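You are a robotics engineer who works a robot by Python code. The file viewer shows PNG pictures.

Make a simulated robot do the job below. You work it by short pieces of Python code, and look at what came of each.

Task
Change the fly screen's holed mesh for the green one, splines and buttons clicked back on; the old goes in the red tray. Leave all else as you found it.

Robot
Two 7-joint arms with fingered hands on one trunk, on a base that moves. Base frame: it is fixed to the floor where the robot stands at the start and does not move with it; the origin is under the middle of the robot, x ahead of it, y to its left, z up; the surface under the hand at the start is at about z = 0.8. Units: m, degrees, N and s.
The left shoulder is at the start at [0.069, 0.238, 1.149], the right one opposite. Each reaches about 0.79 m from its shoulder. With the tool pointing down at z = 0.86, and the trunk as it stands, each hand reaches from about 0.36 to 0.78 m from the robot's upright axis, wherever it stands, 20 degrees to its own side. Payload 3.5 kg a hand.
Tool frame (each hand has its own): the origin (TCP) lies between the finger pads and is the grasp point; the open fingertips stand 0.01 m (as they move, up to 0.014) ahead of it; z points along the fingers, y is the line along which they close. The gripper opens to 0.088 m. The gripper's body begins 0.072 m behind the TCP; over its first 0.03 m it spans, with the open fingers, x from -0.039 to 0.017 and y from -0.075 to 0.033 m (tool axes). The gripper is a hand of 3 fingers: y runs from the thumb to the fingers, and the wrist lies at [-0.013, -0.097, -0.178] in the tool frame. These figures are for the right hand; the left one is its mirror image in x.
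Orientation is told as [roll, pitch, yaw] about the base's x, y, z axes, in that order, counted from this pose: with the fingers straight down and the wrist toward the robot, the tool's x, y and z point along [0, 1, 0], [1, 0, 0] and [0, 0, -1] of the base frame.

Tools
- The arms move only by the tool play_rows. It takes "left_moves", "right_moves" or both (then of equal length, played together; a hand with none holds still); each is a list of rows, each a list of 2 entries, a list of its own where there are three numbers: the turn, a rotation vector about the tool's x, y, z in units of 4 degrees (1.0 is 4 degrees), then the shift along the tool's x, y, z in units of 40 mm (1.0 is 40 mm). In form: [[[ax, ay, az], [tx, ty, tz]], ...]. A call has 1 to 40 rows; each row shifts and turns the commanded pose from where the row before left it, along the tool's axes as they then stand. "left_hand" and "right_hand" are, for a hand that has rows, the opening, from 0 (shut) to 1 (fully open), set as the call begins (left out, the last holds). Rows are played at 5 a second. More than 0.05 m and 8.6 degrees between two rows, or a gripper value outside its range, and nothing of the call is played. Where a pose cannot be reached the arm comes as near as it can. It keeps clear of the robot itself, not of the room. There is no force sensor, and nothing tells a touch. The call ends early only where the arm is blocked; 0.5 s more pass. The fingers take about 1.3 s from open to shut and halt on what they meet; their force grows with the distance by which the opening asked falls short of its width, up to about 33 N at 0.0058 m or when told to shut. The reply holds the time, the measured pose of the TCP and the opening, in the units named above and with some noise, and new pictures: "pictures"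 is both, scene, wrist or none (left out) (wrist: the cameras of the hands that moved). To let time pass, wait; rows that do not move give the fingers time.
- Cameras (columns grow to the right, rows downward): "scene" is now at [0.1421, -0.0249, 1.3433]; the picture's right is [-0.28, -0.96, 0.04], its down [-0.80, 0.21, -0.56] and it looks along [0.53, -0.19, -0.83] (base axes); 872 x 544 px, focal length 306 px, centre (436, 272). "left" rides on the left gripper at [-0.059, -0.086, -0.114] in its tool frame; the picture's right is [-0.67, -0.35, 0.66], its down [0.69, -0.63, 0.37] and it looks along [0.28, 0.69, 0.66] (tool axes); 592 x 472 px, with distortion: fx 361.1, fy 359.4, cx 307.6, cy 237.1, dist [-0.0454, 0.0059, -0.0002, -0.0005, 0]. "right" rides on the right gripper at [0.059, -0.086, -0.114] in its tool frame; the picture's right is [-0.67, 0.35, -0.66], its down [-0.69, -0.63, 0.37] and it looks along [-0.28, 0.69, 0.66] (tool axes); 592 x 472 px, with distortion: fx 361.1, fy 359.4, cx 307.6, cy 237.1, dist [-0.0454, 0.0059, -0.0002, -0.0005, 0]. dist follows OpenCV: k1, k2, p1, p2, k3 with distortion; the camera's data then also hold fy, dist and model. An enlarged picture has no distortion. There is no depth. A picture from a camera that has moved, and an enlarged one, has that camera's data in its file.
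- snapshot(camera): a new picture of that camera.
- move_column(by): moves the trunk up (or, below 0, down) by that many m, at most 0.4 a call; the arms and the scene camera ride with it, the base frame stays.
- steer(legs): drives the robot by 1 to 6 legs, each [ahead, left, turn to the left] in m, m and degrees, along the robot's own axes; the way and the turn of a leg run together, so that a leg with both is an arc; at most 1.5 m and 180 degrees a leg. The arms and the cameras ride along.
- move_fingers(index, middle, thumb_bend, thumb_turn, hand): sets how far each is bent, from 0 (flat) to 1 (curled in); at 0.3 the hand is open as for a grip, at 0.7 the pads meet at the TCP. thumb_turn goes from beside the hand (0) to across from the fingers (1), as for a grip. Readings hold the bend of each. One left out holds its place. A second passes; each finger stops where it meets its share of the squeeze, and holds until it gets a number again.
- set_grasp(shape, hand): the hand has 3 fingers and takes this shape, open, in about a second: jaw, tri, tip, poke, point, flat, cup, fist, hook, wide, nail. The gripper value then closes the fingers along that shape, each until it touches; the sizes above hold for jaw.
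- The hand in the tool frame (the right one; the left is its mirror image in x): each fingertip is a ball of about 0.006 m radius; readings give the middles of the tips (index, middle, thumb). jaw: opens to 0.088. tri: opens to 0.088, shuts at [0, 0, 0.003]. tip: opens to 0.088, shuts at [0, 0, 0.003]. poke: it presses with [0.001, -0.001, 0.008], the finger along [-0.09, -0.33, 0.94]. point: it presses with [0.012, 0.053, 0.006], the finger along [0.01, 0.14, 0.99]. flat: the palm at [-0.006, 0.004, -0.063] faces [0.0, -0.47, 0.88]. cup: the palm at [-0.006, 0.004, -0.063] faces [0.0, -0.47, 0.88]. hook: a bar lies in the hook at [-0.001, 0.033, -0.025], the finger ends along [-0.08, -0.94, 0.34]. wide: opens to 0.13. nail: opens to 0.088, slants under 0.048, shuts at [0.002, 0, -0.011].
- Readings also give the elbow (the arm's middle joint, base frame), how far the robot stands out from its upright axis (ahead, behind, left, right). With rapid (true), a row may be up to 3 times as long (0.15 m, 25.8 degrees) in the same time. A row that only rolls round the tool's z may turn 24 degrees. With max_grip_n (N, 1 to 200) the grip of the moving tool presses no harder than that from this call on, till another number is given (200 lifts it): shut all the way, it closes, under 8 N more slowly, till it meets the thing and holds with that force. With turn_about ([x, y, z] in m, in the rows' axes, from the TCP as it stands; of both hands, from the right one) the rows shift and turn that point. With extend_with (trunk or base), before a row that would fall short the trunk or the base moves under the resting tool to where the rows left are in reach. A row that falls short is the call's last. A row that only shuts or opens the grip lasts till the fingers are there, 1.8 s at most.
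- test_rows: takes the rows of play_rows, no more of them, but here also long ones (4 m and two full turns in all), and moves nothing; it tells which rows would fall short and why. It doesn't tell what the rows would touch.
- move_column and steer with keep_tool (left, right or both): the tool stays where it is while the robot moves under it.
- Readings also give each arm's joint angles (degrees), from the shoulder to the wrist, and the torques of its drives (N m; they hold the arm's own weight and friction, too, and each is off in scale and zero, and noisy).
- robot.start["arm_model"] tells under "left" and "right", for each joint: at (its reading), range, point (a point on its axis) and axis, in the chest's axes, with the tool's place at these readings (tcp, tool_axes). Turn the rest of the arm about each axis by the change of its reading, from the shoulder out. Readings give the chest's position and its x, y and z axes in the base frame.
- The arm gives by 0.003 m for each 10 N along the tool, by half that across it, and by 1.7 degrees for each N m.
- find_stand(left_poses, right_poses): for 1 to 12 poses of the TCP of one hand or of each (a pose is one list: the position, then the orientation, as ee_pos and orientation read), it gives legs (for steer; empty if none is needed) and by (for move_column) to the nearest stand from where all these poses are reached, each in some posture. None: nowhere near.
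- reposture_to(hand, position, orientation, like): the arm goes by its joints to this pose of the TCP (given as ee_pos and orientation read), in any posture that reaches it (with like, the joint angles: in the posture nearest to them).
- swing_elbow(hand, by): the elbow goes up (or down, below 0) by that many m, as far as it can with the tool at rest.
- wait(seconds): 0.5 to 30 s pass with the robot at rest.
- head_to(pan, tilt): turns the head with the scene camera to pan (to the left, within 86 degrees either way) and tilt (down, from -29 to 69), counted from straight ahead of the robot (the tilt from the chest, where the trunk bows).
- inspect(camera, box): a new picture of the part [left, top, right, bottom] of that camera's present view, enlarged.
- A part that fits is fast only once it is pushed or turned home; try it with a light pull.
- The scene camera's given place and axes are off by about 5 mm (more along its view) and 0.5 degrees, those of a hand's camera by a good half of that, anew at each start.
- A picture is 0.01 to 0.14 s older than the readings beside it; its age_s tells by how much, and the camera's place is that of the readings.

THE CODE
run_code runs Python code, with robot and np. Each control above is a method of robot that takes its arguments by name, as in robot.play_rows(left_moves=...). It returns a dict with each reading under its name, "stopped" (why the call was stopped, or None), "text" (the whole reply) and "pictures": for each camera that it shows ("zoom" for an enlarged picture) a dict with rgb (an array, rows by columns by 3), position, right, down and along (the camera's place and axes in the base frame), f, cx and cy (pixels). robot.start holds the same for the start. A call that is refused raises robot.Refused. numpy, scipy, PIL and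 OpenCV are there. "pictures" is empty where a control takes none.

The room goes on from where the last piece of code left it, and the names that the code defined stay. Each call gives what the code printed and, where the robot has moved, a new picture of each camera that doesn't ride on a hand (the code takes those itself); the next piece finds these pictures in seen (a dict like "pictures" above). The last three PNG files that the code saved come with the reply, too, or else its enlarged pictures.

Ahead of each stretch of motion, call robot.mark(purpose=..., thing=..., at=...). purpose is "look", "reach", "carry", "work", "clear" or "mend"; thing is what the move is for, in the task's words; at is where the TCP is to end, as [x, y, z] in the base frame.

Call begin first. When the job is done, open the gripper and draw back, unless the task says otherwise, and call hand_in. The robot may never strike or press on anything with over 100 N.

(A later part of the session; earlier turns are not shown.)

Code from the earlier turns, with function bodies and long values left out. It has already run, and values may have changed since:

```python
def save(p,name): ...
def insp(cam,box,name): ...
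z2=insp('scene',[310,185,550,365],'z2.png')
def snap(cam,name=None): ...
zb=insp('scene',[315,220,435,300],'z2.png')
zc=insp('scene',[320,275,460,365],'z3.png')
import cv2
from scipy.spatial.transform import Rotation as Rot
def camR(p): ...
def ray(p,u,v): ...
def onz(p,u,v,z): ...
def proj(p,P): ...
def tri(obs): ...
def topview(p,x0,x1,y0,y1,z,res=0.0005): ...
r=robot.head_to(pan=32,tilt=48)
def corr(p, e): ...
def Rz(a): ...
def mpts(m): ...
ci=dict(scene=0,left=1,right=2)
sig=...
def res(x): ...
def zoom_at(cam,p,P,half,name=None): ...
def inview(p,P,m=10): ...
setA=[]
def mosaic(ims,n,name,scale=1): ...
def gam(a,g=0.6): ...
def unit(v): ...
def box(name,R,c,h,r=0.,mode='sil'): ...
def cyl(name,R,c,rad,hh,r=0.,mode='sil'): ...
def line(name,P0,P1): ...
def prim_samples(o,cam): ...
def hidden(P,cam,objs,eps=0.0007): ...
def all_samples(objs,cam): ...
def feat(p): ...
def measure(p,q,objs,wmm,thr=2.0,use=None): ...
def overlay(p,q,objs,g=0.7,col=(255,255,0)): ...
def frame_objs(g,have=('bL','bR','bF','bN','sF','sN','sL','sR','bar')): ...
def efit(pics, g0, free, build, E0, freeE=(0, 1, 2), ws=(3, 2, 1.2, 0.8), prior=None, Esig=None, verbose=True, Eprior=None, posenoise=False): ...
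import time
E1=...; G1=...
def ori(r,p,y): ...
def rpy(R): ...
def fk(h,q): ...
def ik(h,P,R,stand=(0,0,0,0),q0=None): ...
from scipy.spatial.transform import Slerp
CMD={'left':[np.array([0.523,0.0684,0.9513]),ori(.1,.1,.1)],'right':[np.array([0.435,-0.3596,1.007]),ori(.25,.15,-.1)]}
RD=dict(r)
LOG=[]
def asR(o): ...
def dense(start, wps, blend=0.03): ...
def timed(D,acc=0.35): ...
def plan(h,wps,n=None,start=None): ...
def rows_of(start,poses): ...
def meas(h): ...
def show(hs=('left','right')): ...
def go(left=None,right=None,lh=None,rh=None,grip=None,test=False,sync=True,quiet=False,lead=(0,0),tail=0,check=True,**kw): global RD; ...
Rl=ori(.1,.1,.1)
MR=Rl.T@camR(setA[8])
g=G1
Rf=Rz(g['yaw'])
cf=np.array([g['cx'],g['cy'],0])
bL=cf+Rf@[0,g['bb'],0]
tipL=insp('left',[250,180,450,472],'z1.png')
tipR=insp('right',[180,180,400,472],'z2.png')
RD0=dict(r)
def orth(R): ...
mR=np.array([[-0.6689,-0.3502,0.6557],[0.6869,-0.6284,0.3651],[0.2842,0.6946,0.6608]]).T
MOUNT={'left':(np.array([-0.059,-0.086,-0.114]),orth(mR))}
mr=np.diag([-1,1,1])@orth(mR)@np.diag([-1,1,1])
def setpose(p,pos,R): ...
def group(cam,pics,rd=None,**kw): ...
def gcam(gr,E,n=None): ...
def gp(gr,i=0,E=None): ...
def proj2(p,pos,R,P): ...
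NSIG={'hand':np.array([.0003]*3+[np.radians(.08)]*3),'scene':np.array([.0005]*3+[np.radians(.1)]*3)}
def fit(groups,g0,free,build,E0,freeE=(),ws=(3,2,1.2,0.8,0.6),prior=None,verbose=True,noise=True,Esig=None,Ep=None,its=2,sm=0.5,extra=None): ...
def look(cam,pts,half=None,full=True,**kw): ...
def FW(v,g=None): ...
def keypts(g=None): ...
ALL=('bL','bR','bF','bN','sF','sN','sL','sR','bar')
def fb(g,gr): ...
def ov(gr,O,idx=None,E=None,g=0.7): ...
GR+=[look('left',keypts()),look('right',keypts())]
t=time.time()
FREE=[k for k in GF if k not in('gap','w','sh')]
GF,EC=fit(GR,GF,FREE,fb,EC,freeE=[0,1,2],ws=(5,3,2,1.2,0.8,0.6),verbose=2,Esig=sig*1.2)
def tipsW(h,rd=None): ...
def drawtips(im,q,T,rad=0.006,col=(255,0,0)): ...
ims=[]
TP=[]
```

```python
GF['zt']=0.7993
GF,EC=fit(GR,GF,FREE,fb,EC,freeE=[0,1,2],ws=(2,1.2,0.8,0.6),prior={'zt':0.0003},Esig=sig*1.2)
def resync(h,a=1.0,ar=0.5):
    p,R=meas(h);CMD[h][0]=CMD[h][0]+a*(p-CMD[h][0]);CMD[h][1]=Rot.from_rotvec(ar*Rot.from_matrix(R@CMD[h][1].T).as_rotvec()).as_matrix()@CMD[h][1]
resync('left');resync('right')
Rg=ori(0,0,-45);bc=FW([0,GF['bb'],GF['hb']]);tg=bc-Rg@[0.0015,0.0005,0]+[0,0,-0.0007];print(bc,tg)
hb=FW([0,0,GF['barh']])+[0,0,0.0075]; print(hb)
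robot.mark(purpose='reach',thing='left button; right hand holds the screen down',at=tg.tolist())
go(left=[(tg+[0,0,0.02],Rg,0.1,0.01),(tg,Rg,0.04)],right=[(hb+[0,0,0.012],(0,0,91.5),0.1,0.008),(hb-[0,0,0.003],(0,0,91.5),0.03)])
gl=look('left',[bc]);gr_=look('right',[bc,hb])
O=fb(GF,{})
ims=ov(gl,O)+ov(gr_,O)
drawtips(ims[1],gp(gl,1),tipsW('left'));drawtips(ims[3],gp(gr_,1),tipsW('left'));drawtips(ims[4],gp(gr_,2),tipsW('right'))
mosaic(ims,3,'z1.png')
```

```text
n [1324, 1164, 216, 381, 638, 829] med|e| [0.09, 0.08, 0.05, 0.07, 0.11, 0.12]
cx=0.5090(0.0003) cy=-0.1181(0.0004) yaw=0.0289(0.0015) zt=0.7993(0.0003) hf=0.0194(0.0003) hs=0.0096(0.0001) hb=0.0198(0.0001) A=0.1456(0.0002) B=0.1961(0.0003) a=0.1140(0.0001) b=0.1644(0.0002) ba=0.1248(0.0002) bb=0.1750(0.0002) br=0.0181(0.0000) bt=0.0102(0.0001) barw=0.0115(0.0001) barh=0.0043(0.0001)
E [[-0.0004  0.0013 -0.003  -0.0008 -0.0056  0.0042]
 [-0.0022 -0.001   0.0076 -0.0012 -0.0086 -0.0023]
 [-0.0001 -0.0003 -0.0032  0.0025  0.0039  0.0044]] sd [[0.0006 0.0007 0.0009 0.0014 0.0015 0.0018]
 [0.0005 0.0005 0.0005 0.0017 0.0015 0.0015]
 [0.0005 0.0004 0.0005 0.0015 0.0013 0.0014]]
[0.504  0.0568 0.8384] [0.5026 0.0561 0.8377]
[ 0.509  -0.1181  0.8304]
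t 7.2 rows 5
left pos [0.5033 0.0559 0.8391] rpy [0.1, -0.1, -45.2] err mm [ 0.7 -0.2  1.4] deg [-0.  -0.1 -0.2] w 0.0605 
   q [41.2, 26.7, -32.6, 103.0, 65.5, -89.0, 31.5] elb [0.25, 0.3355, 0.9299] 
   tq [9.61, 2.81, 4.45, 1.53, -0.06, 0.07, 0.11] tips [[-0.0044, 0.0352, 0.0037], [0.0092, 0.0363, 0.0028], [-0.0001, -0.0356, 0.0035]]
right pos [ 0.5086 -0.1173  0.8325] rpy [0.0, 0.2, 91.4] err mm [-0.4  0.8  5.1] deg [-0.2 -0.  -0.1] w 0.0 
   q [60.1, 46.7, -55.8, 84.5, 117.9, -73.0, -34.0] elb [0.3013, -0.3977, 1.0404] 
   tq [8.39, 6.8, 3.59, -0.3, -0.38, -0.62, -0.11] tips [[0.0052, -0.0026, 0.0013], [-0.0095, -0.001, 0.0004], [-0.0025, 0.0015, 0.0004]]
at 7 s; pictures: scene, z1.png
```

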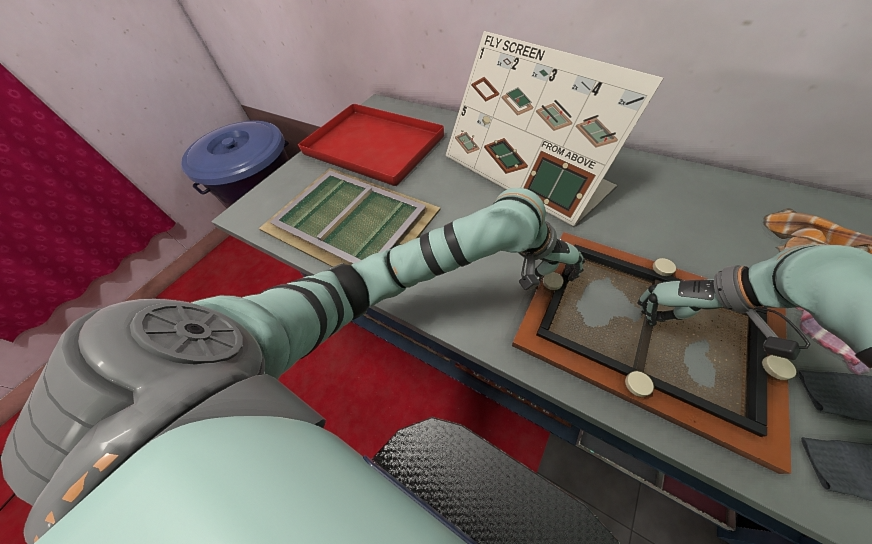

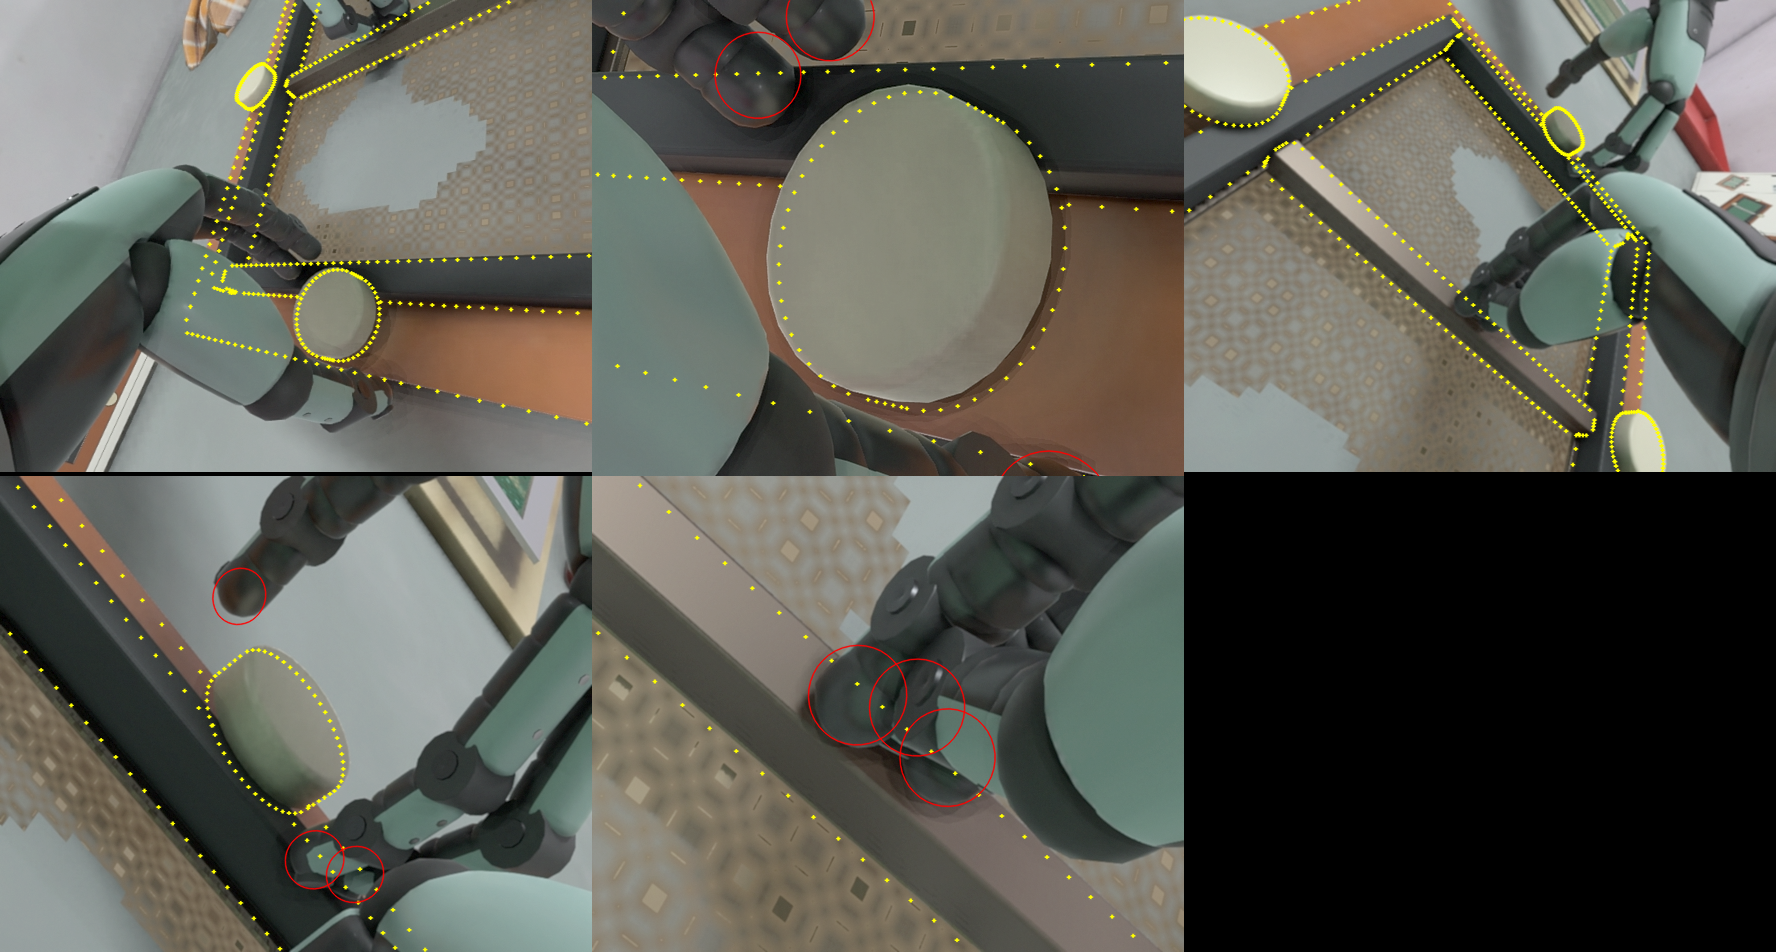

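```python
for gr in (GR[2],GR[3],GR[4],GR[5],gl,gr_):
    print(gr['cam'],[np.round((p['position']-gr['pos'])*1000,1) for p in gr['pics']],np.round(np.degrees(Rot.from_matrix(camR(gr['pics'][0])@gr['R'].T).as_rotvec()),2))
robot.mark(purpose='work',thing='left button: grip and pull out',at=(tg+[0,0,0.03]).tolist())
go(left=[],right=[],lh=0.0)
print(RD['left_bend'])
gl=look('left',[bc]);gr_=look('right',[bc,hb])
ims=ov(gl,O)+ov(gr_,O)
drawtips(ims[1],gp(gl,1),tipsW('left'));drawtips(ims[3],gp(gr_,1),tipsW('left'));drawtips(ims[4],gp(gr_,2),tipsW('right'))
mosaic(ims,3,'z1.png')
```

```text
left [array([-0.5,  1.7,  0.7]), array([-0.5,  1.7,  0.7]), array([-0.5,  1.7,  0.7])] [ 0. -0. -0.]
right [array([ 1.3, -0.5,  0.2]), array([ 1.3, -0.5,  0.2]), array([ 1.3, -0.5,  0.2]), array([ 1.3, -0.5,  0.2])] [-0.01 -0.09 -0.15]
left [array([ 1.4, -0.8,  0.5]), array([ 1.4, -0.8,  0.5]), array([ 1.4, -0.8,  0.5]), array([ 1.4, -0.8,  0.5])] [ 0.01 -0.09  0.13]
right [array([-0.4,  0.1, -0.3]), array([-0.4,  0.1, -0.3]), array([-0.4,  0.1, -0.3]), array([-0.4,  0.1, -0.3]), array([-0.4,  0.1, -0.3]), array([-0.4,  0.1, -0.3])] [-0.04  0.09 -0.07]
left [array([-0.2,  0. ,  0.1]), array([-0.2,  0. ,  0.1])] [0.   0.   0.18]
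right [array([ 1.9,  0.3, -0.5]), array([ 1.9,  0.3, -0.5]), array([ 1.9,  0.3, -0.5])] [-0.    0.07 -0.06]
t 9.1 rows 1
left pos [0.5035 0.0557 0.8392] rpy [0.1, -0.1, -45.2] err mm [ 0.9 -0.4  1.5] deg [-0.  -0.1 -0.2] w 0.0275 
   q [41.2, 26.7, -32.6, 103.0, 65.6, -89.0, 31.5] elb [0.2539, 0.3352, 0.9276] 
   tq [9.19, 3.21, 4.81, 0.9, -0.24, -0.12, 0.09] tips [[-0.0042, 0.0196, 0.0033], [0.0088, 0.02, 0.003], [-0.0002, -0.0199, 0.0026]]
right pos [ 0.5087 -0.1173  0.8325] rpy [0.0, 0.2, 91.4] err mm [-0.3  0.8  5.1] deg [-0.2 -0.  -0.1] w 0.0 
   q [60.1, 46.8, -55.8, 84.6, 117.9, -73.0, -34.0] elb [0.3013, -0.3977, 1.0404] 
   tq [8.76, 6.04, 3.6, -1.01, -0.53, -0.58, -0.12] tips [[0.0052, -0.0026, 0.0013], [-0.0095, -0.001, 0.0004], [-0.0025, 0.0015, 0.0004]]
[0.57, 0.58, 0.58, 1.0]
at 9 s; pictures: scene, z1.png
```

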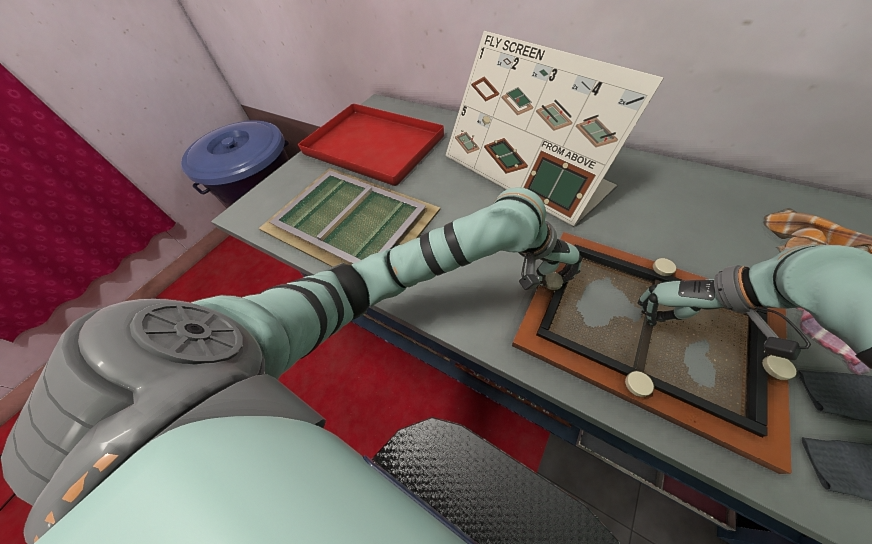

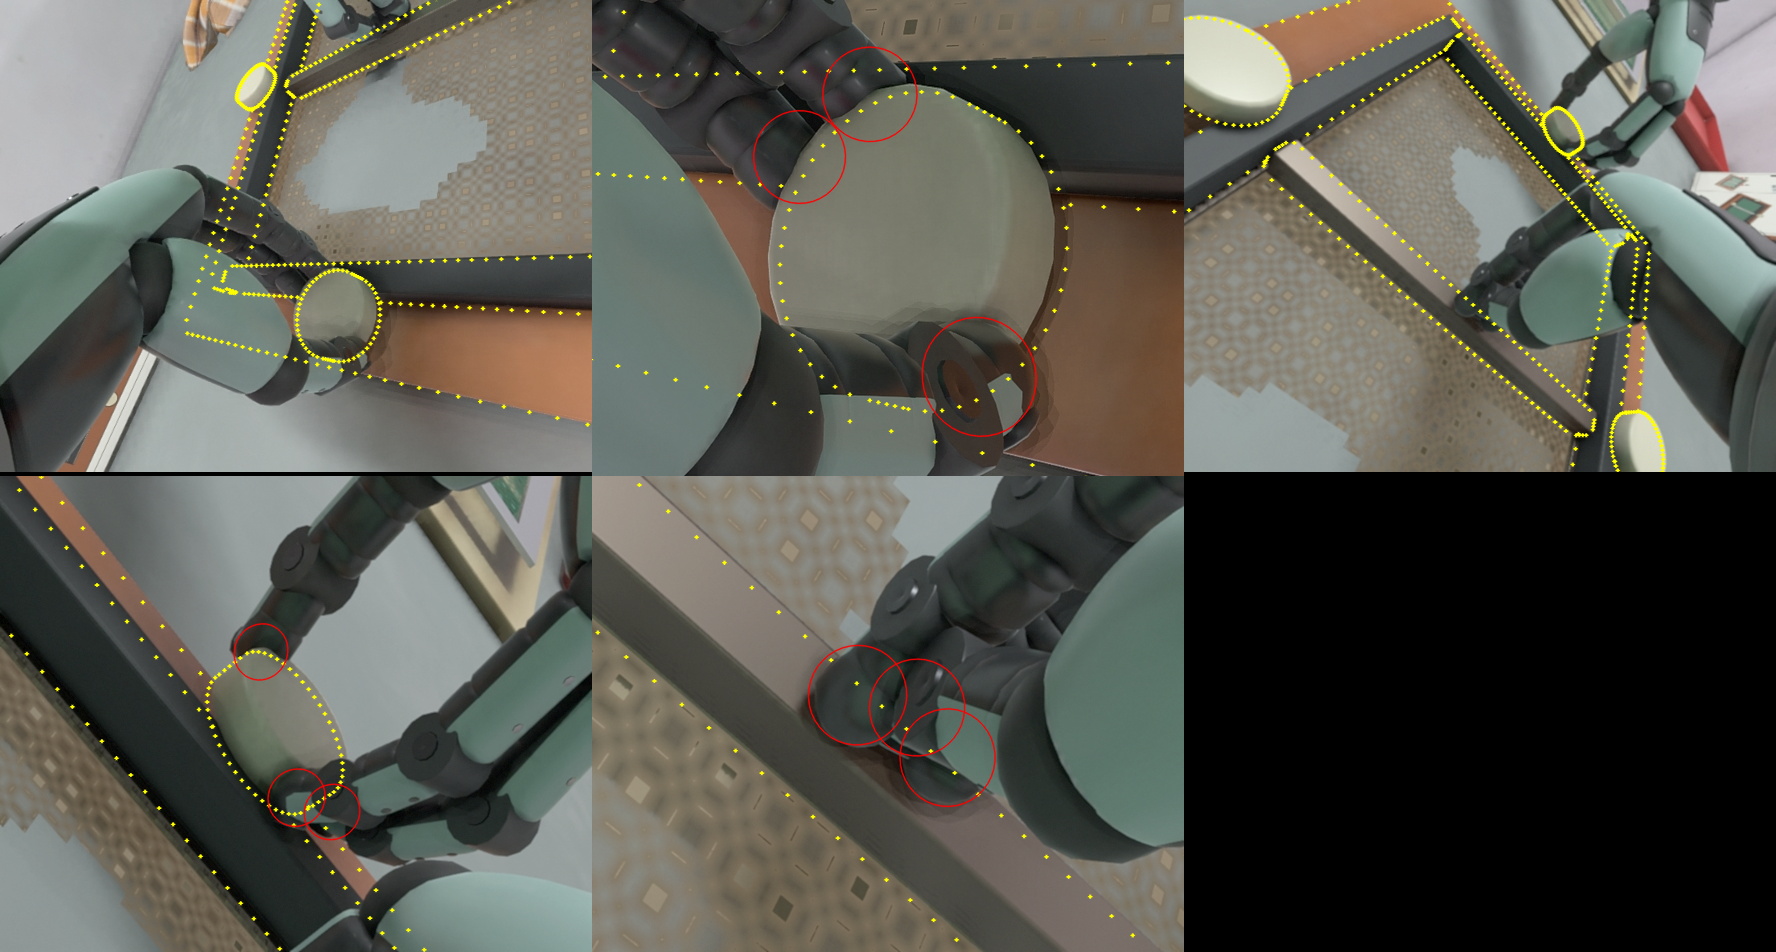

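```python
GR+=[gl,gr_]
GF2,EC2=fit(GR,GF,FREE,fb,EC,freeE=[0,1,2],ws=(3,3,2,1.2,0.8,0.6),prior={'zt':0.002},Esig=sig*1.5,verbose=2)
O=fb(GF2,{})
ims=ov(gl,O,E=EC2)+ov(gr_,O,E=EC2)
drawtips(ims[1],gp(gl,1,EC2),tipsW('left'));drawtips(ims[3],gp(gr_,1,EC2),tipsW('left'));drawtips(ims[4],gp(gr_,2,EC2),tipsW('right'))
mosaic(ims,3,'z1.png')
```

```text
n [1325, 1164, 220, 381, 649, 841, 381, 563] med|e| [0.08, 0.08, 0.06, 0.08, 0.12, 0.13, 0.15, 0.18]
cx=0.5086(0.0003) cy=-0.1182(0.0003) yaw=0.0280(0.0015) zt=0.7990(0.0015) hf=0.0194(0.0003) hs=0.0095(0.0001) hb=0.0198(0.0001) A=0.1452(0.0002) B=0.1956(0.0002) a=0.1137(0.0001) b=0.1640(0.0002) ba=0.1244(0.0002) bb=0.1745(0.0002) br=0.0180(0.0000) bt=0.0102(0.0001) barw=0.0114(0.0001) barh=0.0043(0.0001)
E [[-0.0001  0.0017 -0.0013 -0.0008 -0.0053  0.005 ]
 [-0.001  -0.0007  0.0082 -0.0003 -0.0092 -0.0021]
 [-0.0012 -0.0002 -0.0026  0.0018  0.0041  0.0053]] sd [[0.0006 0.0011 0.0014 0.0014 0.0015 0.0017]
 [0.0011 0.0007 0.001  0.0015 0.0013 0.0013]
 [0.001  0.0006 0.001  0.0014 0.0011 0.0013]]
scene [-0.19 -0.39 -0.03] [-0.03  0.01 -0.01]
scene [-0.17  0.39  0.08] [0.04 0.03 0.01]
left [-0.22 -0.05  0.01] [-0.02  0.05 -0.07]
right [-0.03  0.16  0.2 ] [-0.   -0.04  0.04]
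left [ 0.67 -0.36  0.54] [-0.04 -0.06  0.04]
right [0.18 0.3  0.31] [ 0.01 -0.02 -0.04]
left [-0.45  0.23 -0.57] [ 0.01 -0.01  0.04]
right [-0.03 -0.28 -0.5 ] [-0.03  0.02 -0.02]
at 9 s; pictures: z1.png
```

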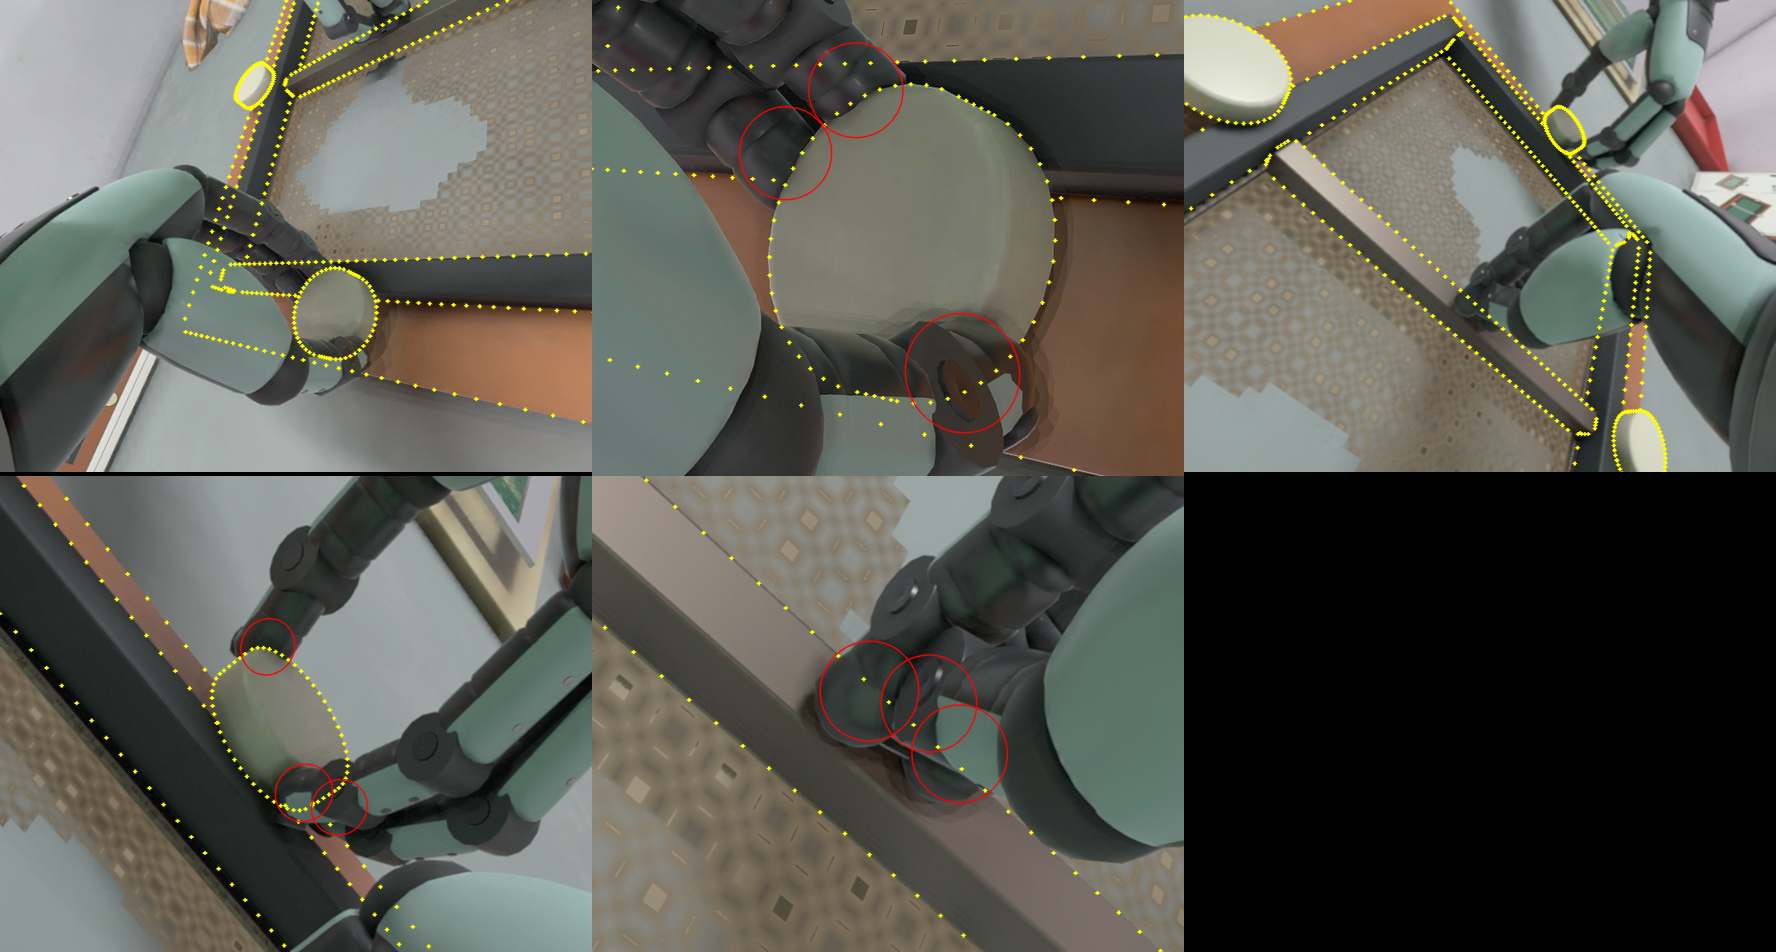

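```python
GF,EC=GF2,EC2
TEACH={'bL':(meas('left'),[c.copy() for c in CMD['left']])}
go(left=[(CMD['left'][0]+[0,0,0.004],CMD['left'][1],0.01)],right=[])
gl=look('left',[bc]);gr_=look('right',[bc])
ims=ov(gl,O,[1])+ov(gr_,O,[1]);mosaic(ims,2,'z1.png')
```

```text
t 10.1 rows 3
left pos [0.5042 0.0567 0.8401] rpy [0.3, 0.1, -45.1] err mm [ 1.6  0.6 -1.6] deg [ 0.3 -0.1 -0.1] w 0.0206 
   q [41.4, 26.8, -32.6, 103.2, 65.7, -89.5, 32.0] elb [0.2531, 0.3337, 0.9309] 
   tq [12.61, 2.23, 6.47, 4.02, 0.5, 0.65, 0.26] tips [[-0.0067, 0.0206, 0.0046], [0.0088, 0.02, 0.003], [-0.001, -0.0201, 0.0023]]
right pos [ 0.5088 -0.1172  0.8324] rpy [0.1, 0.2, 91.4] err mm [-0.2  0.9  5. ] deg [-0.2  0.1 -0.1] w 0.0 
   q [60.1, 46.9, -55.8, 84.8, 117.9, -73.0, -33.9] elb [0.3032, -0.3964, 1.0406] 
   tq [9.12, 6.75, 4.01, -0.49, -0.71, -0.28, -0.16] tips [[0.0052, -0.0026, 0.0013], [-0.0095, -0.001, 0.0004], [-0.0025, 0.0015, 0.0004]]
at 10 s; pictures: scene, z1.png
```

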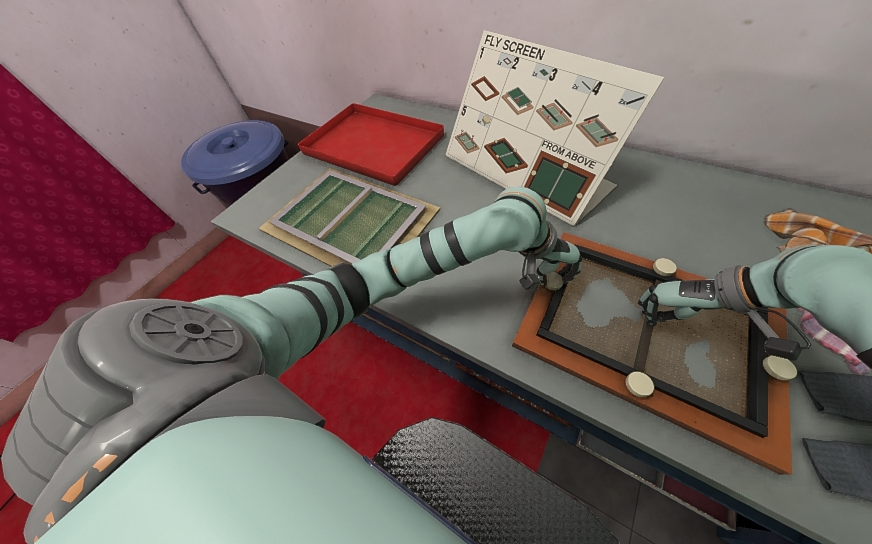

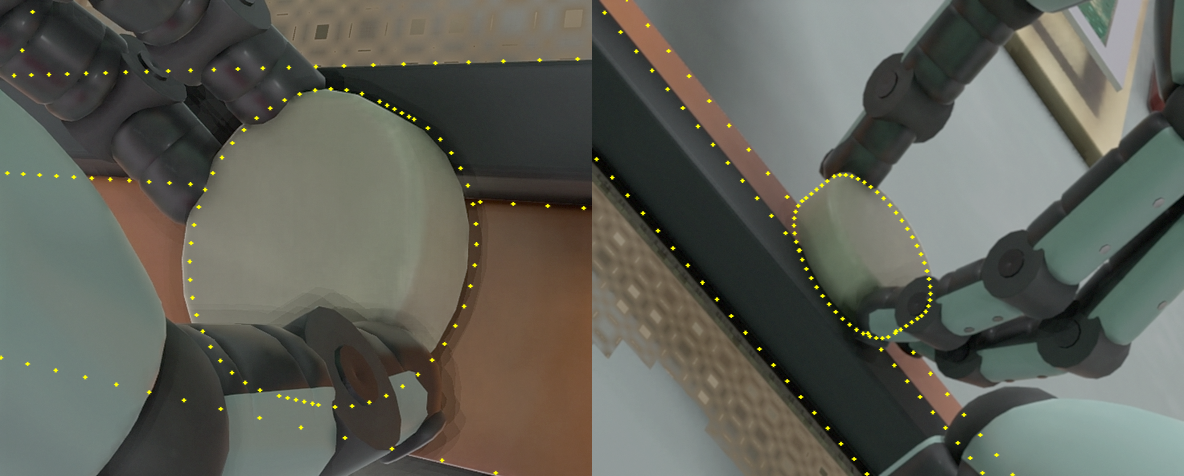

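```python
go(left=[(CMD['left'][0]+[0,0,0.005],CMD['left'][1],0.01)],right=[(CMD['right'][0]+[0,0,-0.002],CMD['right'][1],0.01)])
print(RD['left_bend'])
gl=look('left',[bc]);gr_=look('right',[bc])
ims=ov(gl,O,[1])+ov(gr_,O,[1]);mosaic(ims,2,'z1.png')
```

```text
t 11.1 rows 3
left pos [0.5036 0.0573 0.847 ] rpy [0.3, 0.0, -45.2] err mm [1.  1.2 0.3] deg [ 0.2 -0.2 -0.2] w 0.0206 
   q [42.0, 27.1, -32.4, 103.7, 66.6, -90.4, 32.8] elb [0.2586, 0.3349, 0.9329] 
   tq [10.76, 2.23, 4.77, 1.54, 0.17, 0.18, 0.13] tips [[-0.0073, 0.02, 0.0029], [0.0088, 0.02, 0.003], [-0.0003, -0.0194, 0.0031]]
right pos [ 0.5087 -0.1172  0.8324] rpy [-0.1, 0.2, 91.4] err mm [-0.3  0.9  7. ] deg [-0.2 -0.1 -0.1] w 0.0 
   q [60.1, 46.7, -55.8, 84.4, 117.8, -73.0, -34.2] elb [0.3027, -0.3957, 1.0389] 
   tq [7.37, 5.73, 2.41, -1.05, -0.66, -0.75, -0.18] tips [[0.0052, -0.0026, 0.0013], [-0.0095, -0.001, 0.0004], [-0.0025, 0.0015, 0.0004]]
[0.58, 0.59, 0.58, 1.0]
at 11 s; pictures: scene, z1.png
```

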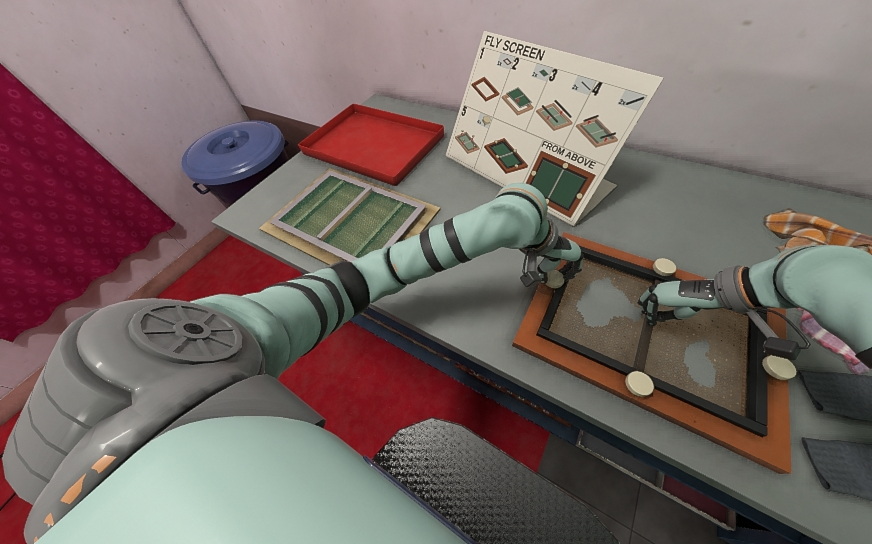

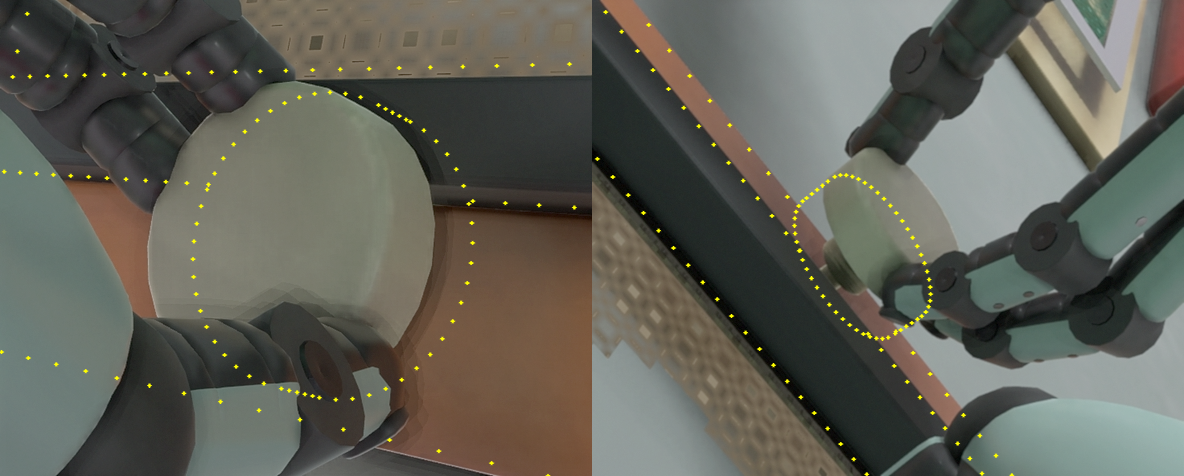

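```python
robot.mark(purpose='carry',thing='left button to the free table',at=[0.56,0.24,0.82])
go(left=[(CMD['left'][0]+[0,0,0.022],CMD['left'][1],0.05)],right=[(CMD['right'][0]+[0,0,0.004],CMD['right'][1],0.02)],grip=14)
P=meas('left')[0]
gl=look('left',[P,FW([0,GF['bb'],0])],half=60,have=ALL[1:]);gr_=look('right',[P-[0,0,0.012]],half=45,have=ALL[1:]);gs=look('scene',[P-[0,0,0.012]],half=40,have=ALL[1:])
mosaic([gam(p['rgb']) for p in gl['pics'][1:]+gr_['pics'][1:]+gs['pics'][1:]],2,'z1.png')
```

```text
t 12.1 rows 3
left pos [0.5031 0.0563 0.8699] rpy [0.2, 0.1, -45.2] err mm [0.5 0.2 1.2] deg [ 0.2 -0.1 -0.2] w 0.0235 
   q [43.9, 27.3, -30.9, 105.6, 69.9, -95.0, 35.7] elb [0.2626, 0.3363, 0.9396] 
   tq [10.75, 3.18, 4.44, 1.6, 0.02, 0.13, 0.23] tips [[-0.0051, 0.0203, 0.0035], [0.0084, 0.0176, 0.0027], [-0.0017, -0.0214, 0.0039]]
right pos [ 0.5089 -0.1175  0.8327] rpy [0.1, 0.3, 91.4] err mm [-0.1  0.6  3.3] deg [-0.3  0.1 -0.1] w 0.0 
   q [60.2, 47.0, -55.8, 84.9, 117.9, -73.1, -33.7] elb [0.3001, -0.3977, 1.0373] 
   tq [9.74, 5.91, 4.96, 0.88, 0.15, -0.25, -0.04] tips [[0.0053, -0.0018, 0.0025], [-0.009, -0.0003, 0.0015], [-0.002, -0.0007, 0.0008]]
at 12 s; pictures: scene, z1.png
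```

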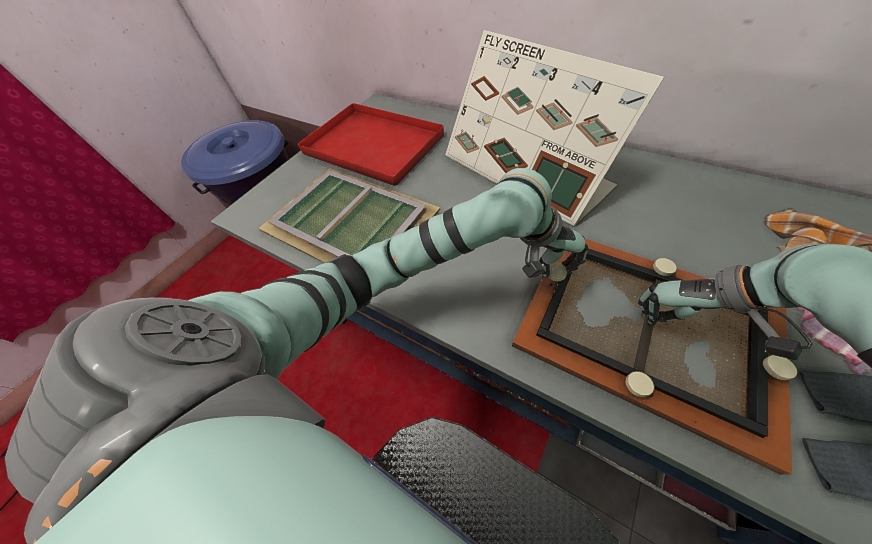

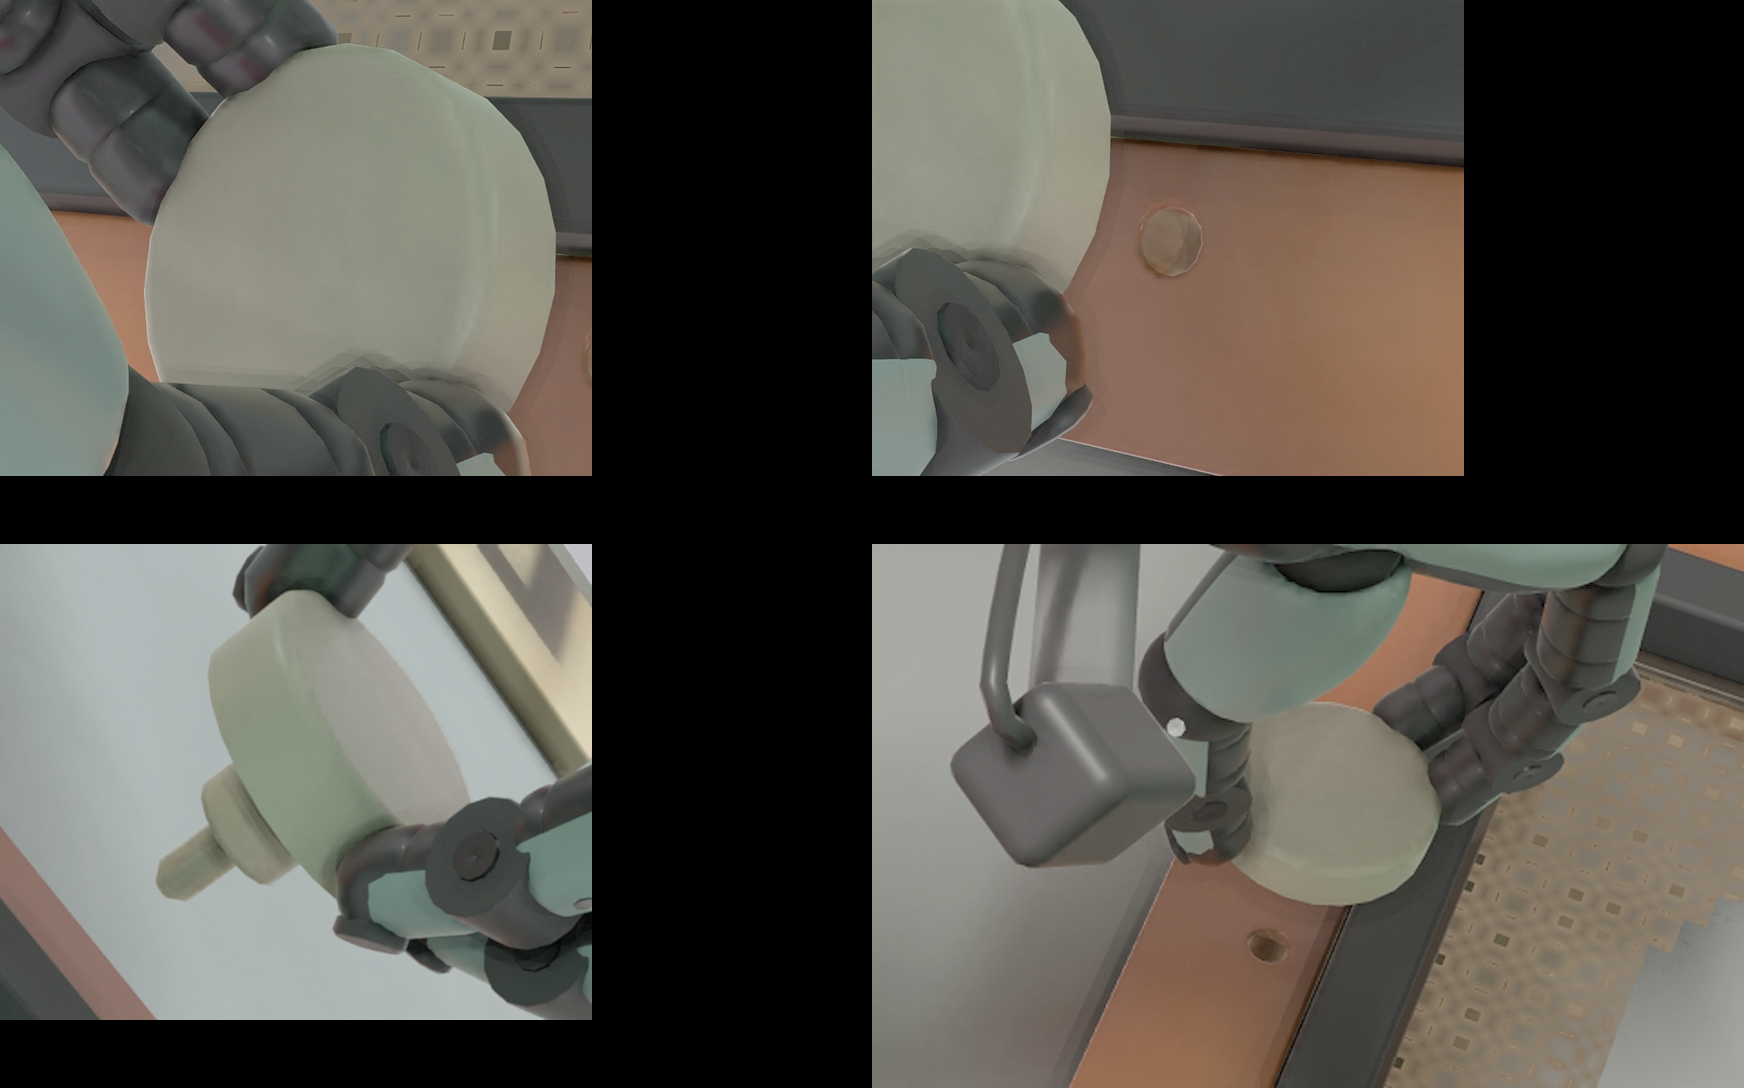

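```python
def axR(ax,ay): return Rot.from_rotvec([ax,ay,0]).as_matrix()
BD=dict(br=0.018,bt=0.010,nr=0.007,nl=0.010,pr=0.0025,pl=0.011)
def button_objs(c,R,d=None,name='btn'):
    d=d or BD;z=R[:,2]
    return [cyl(name,R,c,d['br'],d['bt']/2,0.0012),cyl(name+'n',R,c-z*(d['bt']/2+d['nl']/2),d['nr'],d['nl']/2,0.0012),cyl(name+'p',R,c-z*(d['bt']/2+d['nl']+d['pl']/2),d['pr'],d['pl']/2,0.0014)]
def finger_occ(h,rd):
    # rough fingertip bodies, as occluders only
    p,R=np.array(rd[h+'_ee_pos']),ori(*rd[h+'_orientation']);O=[]
    for i,t in enumerate(rd[h+'_fingertips']):
        s=-1 if i==2 else 1;t=np.array(t)+[0,s*0.002,0];d=unit([0,s*0.55,-1]);Rf=R@Rot.from_rotvec([np.arctan2(-d[1],d[2]),0,0]).as_matrix()
        O.append(cyl('f',Rf,p+R@(t+d*0.02),0.009,0.028,0,'none'))
    return O
def bb(g,gr):
    return frame_objs(GF,gr.get('have',ALL))+button_objs(np.array([g['x'],g['y'],g['z']]),axR(g['ax'],g['ay']),g)+finger_occ('left',gr['rd'])
P=meas('left')[0]
g0=dict(BD,x=P[0]+0.001,y=P[1]+0.001,z=P[2]-0.004,ax=0,ay=0)
gB,_=fit([gl,gr_,gs],g0,['x','y','z','ax','ay','nr','nl','pr','pl'],bb,EC,ws=(3,2,1.2,0.8,0.6),prior=dict(ax=0.2,ay=0.2),verbose=2)
O=bb(gB,gl)
mosaic(ov(gl,O,[1,2])+ov(gr_,O,[1])+ov(gs,O,[1]),2,'z1.png')
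p,R=meas('left');cB=np.array([gB['x'],gB['y'],gB['z']]);print('in tool',R.T@(cB-p),R.T@axR(gB['ax'],gB['ay'])[:,2])
hz=FW([0,0,0])[2];print('hole',onz(gp(gl,2),1171-872,241,hz),onz(gp(gs,1),1268-872,946-544,hz),FW([0,GF['bb'],0]))
print(onz(gp(gl,2),1171-872,206,hz)-onz(gp(gl,2),1171-872,276,hz))
for yaw in(-20,-45,-70):
    for roll in(-52,52):
        for P in((0.40,0.24,0.82),(0.60,0.24,0.82)):
            q,e,el=ik('left',P,ori(roll,0,yaw),q0=np.array(RD['left_joint angles']));print(yaw,roll,P,np.round(q),round(e,1),np.round(el,2))
```

```text
n [342, 571, 784] med|e| [0.15, 0.15, 0.46]
x=0.5035(0.0001) y=0.0570(0.0001) z=0.8640(0.0001) ax=0.0030(0.0069) ay=-0.0151(0.0063) nr=0.0068(0.0002) nl=0.0098(0.0002) pr=0.0027(0.0001) pl=0.0100(0.0002)
left [ 0.41 -0.12  0.13] [-0.02 -0.04  0.07]
right [ 0.17 -0.04 -0.09] [ 0.03 -0.01 -0.03]
scene [-0.16  0.26  0.07] [0.05 0.01 0.  ]
in tool [ 0.0007 -0.0002  0.0059] [-0.0094 -0.0103 -0.9999]
hole [0.5038 0.0564 0.8184] [0.504  0.0563 0.8184] [0.5038 0.0562 0.8184]
[ 0.0013 -0.0069  0.    ]
-20 -52 (0.4, 0.24, 0.82) [  7.  57. -15. 102. 126. -57.   8.] 0.0 [0.09 0.49 0.97]
-20 -52 (0.6, 0.24, 0.82) [ 49.  35. -12.  41. 124. -83.   1.] 0.0 [0.28 0.37 0.98]
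-20 52 (0.4, 0.24, 0.82) [  16.   36.  -46.  129.   10. -119.   53.] 0.0 [0.12 0.39 0.89]
-20 52 (0.6, 0.24, 0.82) [ 43.  31. -43.  90.  15. -94.  42.] 0.0 [0.26 0.35 0.94]
-45 -52 (0.4, 0.24, 0.82) [ 23.  54. -22.  85. 143. -88.   2.] 0.0 [0.16 0.47 0.97]
-45 -52 (0.6, 0.24, 0.82) [  67.   32.  -39.   11.  153. -107.  -15.] 38.4 [0.34 0.32 1.04]
-45 52 (0.4, 0.24, 0.82) [  6.  48. -39. 136.   2. -80.  25.] 0.0 [0.07 0.45 0.93]
-45 52 (0.6, 0.24, 0.82) [ 33.  37. -34.  98.  15. -64.   9.] 0.0 [0.21 0.39 0.93]
-70 -52 (0.4, 0.24, 0.82) [  39.   48.  -33.   69.  156. -117.    0.] 0.0 [0.23 0.43 0.98]
-70 -52 (0.6, 0.24, 0.82) [  72.   30.  -52.   11.  164. -124.  -16.] 86.1 [0.35 0.3  1.06]
-70 52 (0.4, 0.24, 0.82) [ -5.  55. -24. 134.  17. -43. -14.] 0.0 [0.03 0.48 0.96]
-70 52 (0.6, 0.24, 0.82) [ 30.  46. -32.  96.  42. -37. -34.] 0.0 [0.2  0.43 0.95]
at 12 s; pictures: z1.png
```

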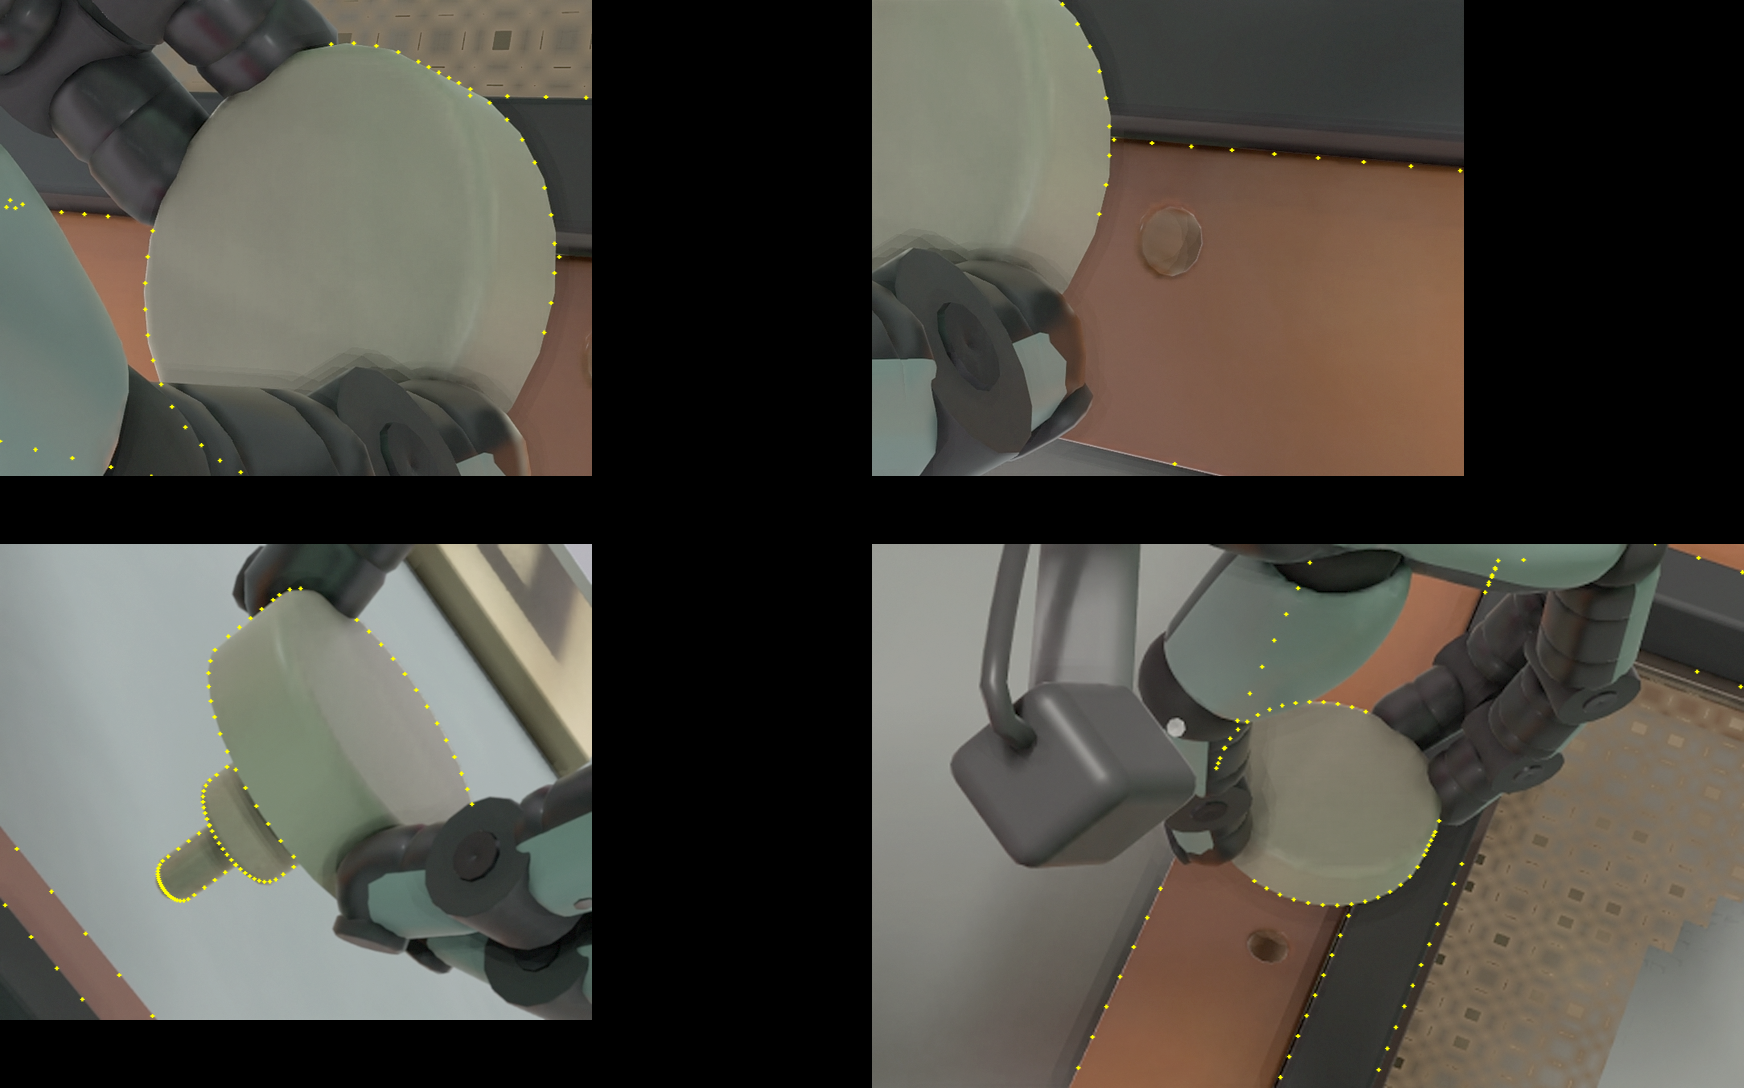

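```python
BD.update(nr=0.0068,nl=0.0098,pr=0.0026,pl=0.010)
ZT=0.800; TH=51
def lay_pose(h,xy,yaw,cin):
    R=ori(-TH if h=='left' else TH,0,yaw);c=np.array([xy[0],xy[1],ZT+0.018*np.sin(np.radians(TH))+0.005*np.cos(np.radians(TH))-0.0003])
    return c-R@cin,R,c
cinL=np.array([0.0007,-0.0002,0.0059])
P1,R1,C1=lay_pose('left',(0.385,0.275),-25,cinL)
def offs(h): return meas(h)[0]-CMD[h][0]
CMD['left'][0]=CMD['left'][0]+[0.0006,0.0,0.0012]
robot.mark(purpose='carry',thing='left button to the free table',at=P1.tolist())
go(left=[([0.485,0.11,0.885],(-8,0,-42),0.2,0.04),(P1+[0,0,0.04],R1,0.2,0.025),(P1+[0,0,0.008],R1,0.08,0.003),(P1,R1,0.025)])
gl=look('left',[meas('left')[0]]+keypts(),half=70,have=ALL[1:]);gs=look('scene',[C1],half=40,have=ALL[1:])
mosaic([gam(p['rgb']) for p in gl['pics'][:2]+gs['pics'][1:]],2,'z1.png')
```

```text
t 15.6 rows 13
left pos [0.3858 0.2783 0.8183] rpy [-51.0, -0.1, -25.2] err mm [-1.1 -0.4 -2.8] deg [-0.  -0.1 -0.2] w 0.0256 
   q [4.4, 42.3, 4.7, 96.5, 125.4, -88.1, 14.2] elb [0.0708, 0.4433, 0.9206] 
   tq [4.72, 8.19, 3.97, 0.69, -0.12, -0.03, 0.1] tips [[-0.0031, 0.018, 0.0045], [0.0084, 0.0176, 0.0027], [0.0006, -0.0228, 0.0031]]
at 16 s; pictures: scene, z1.png
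```

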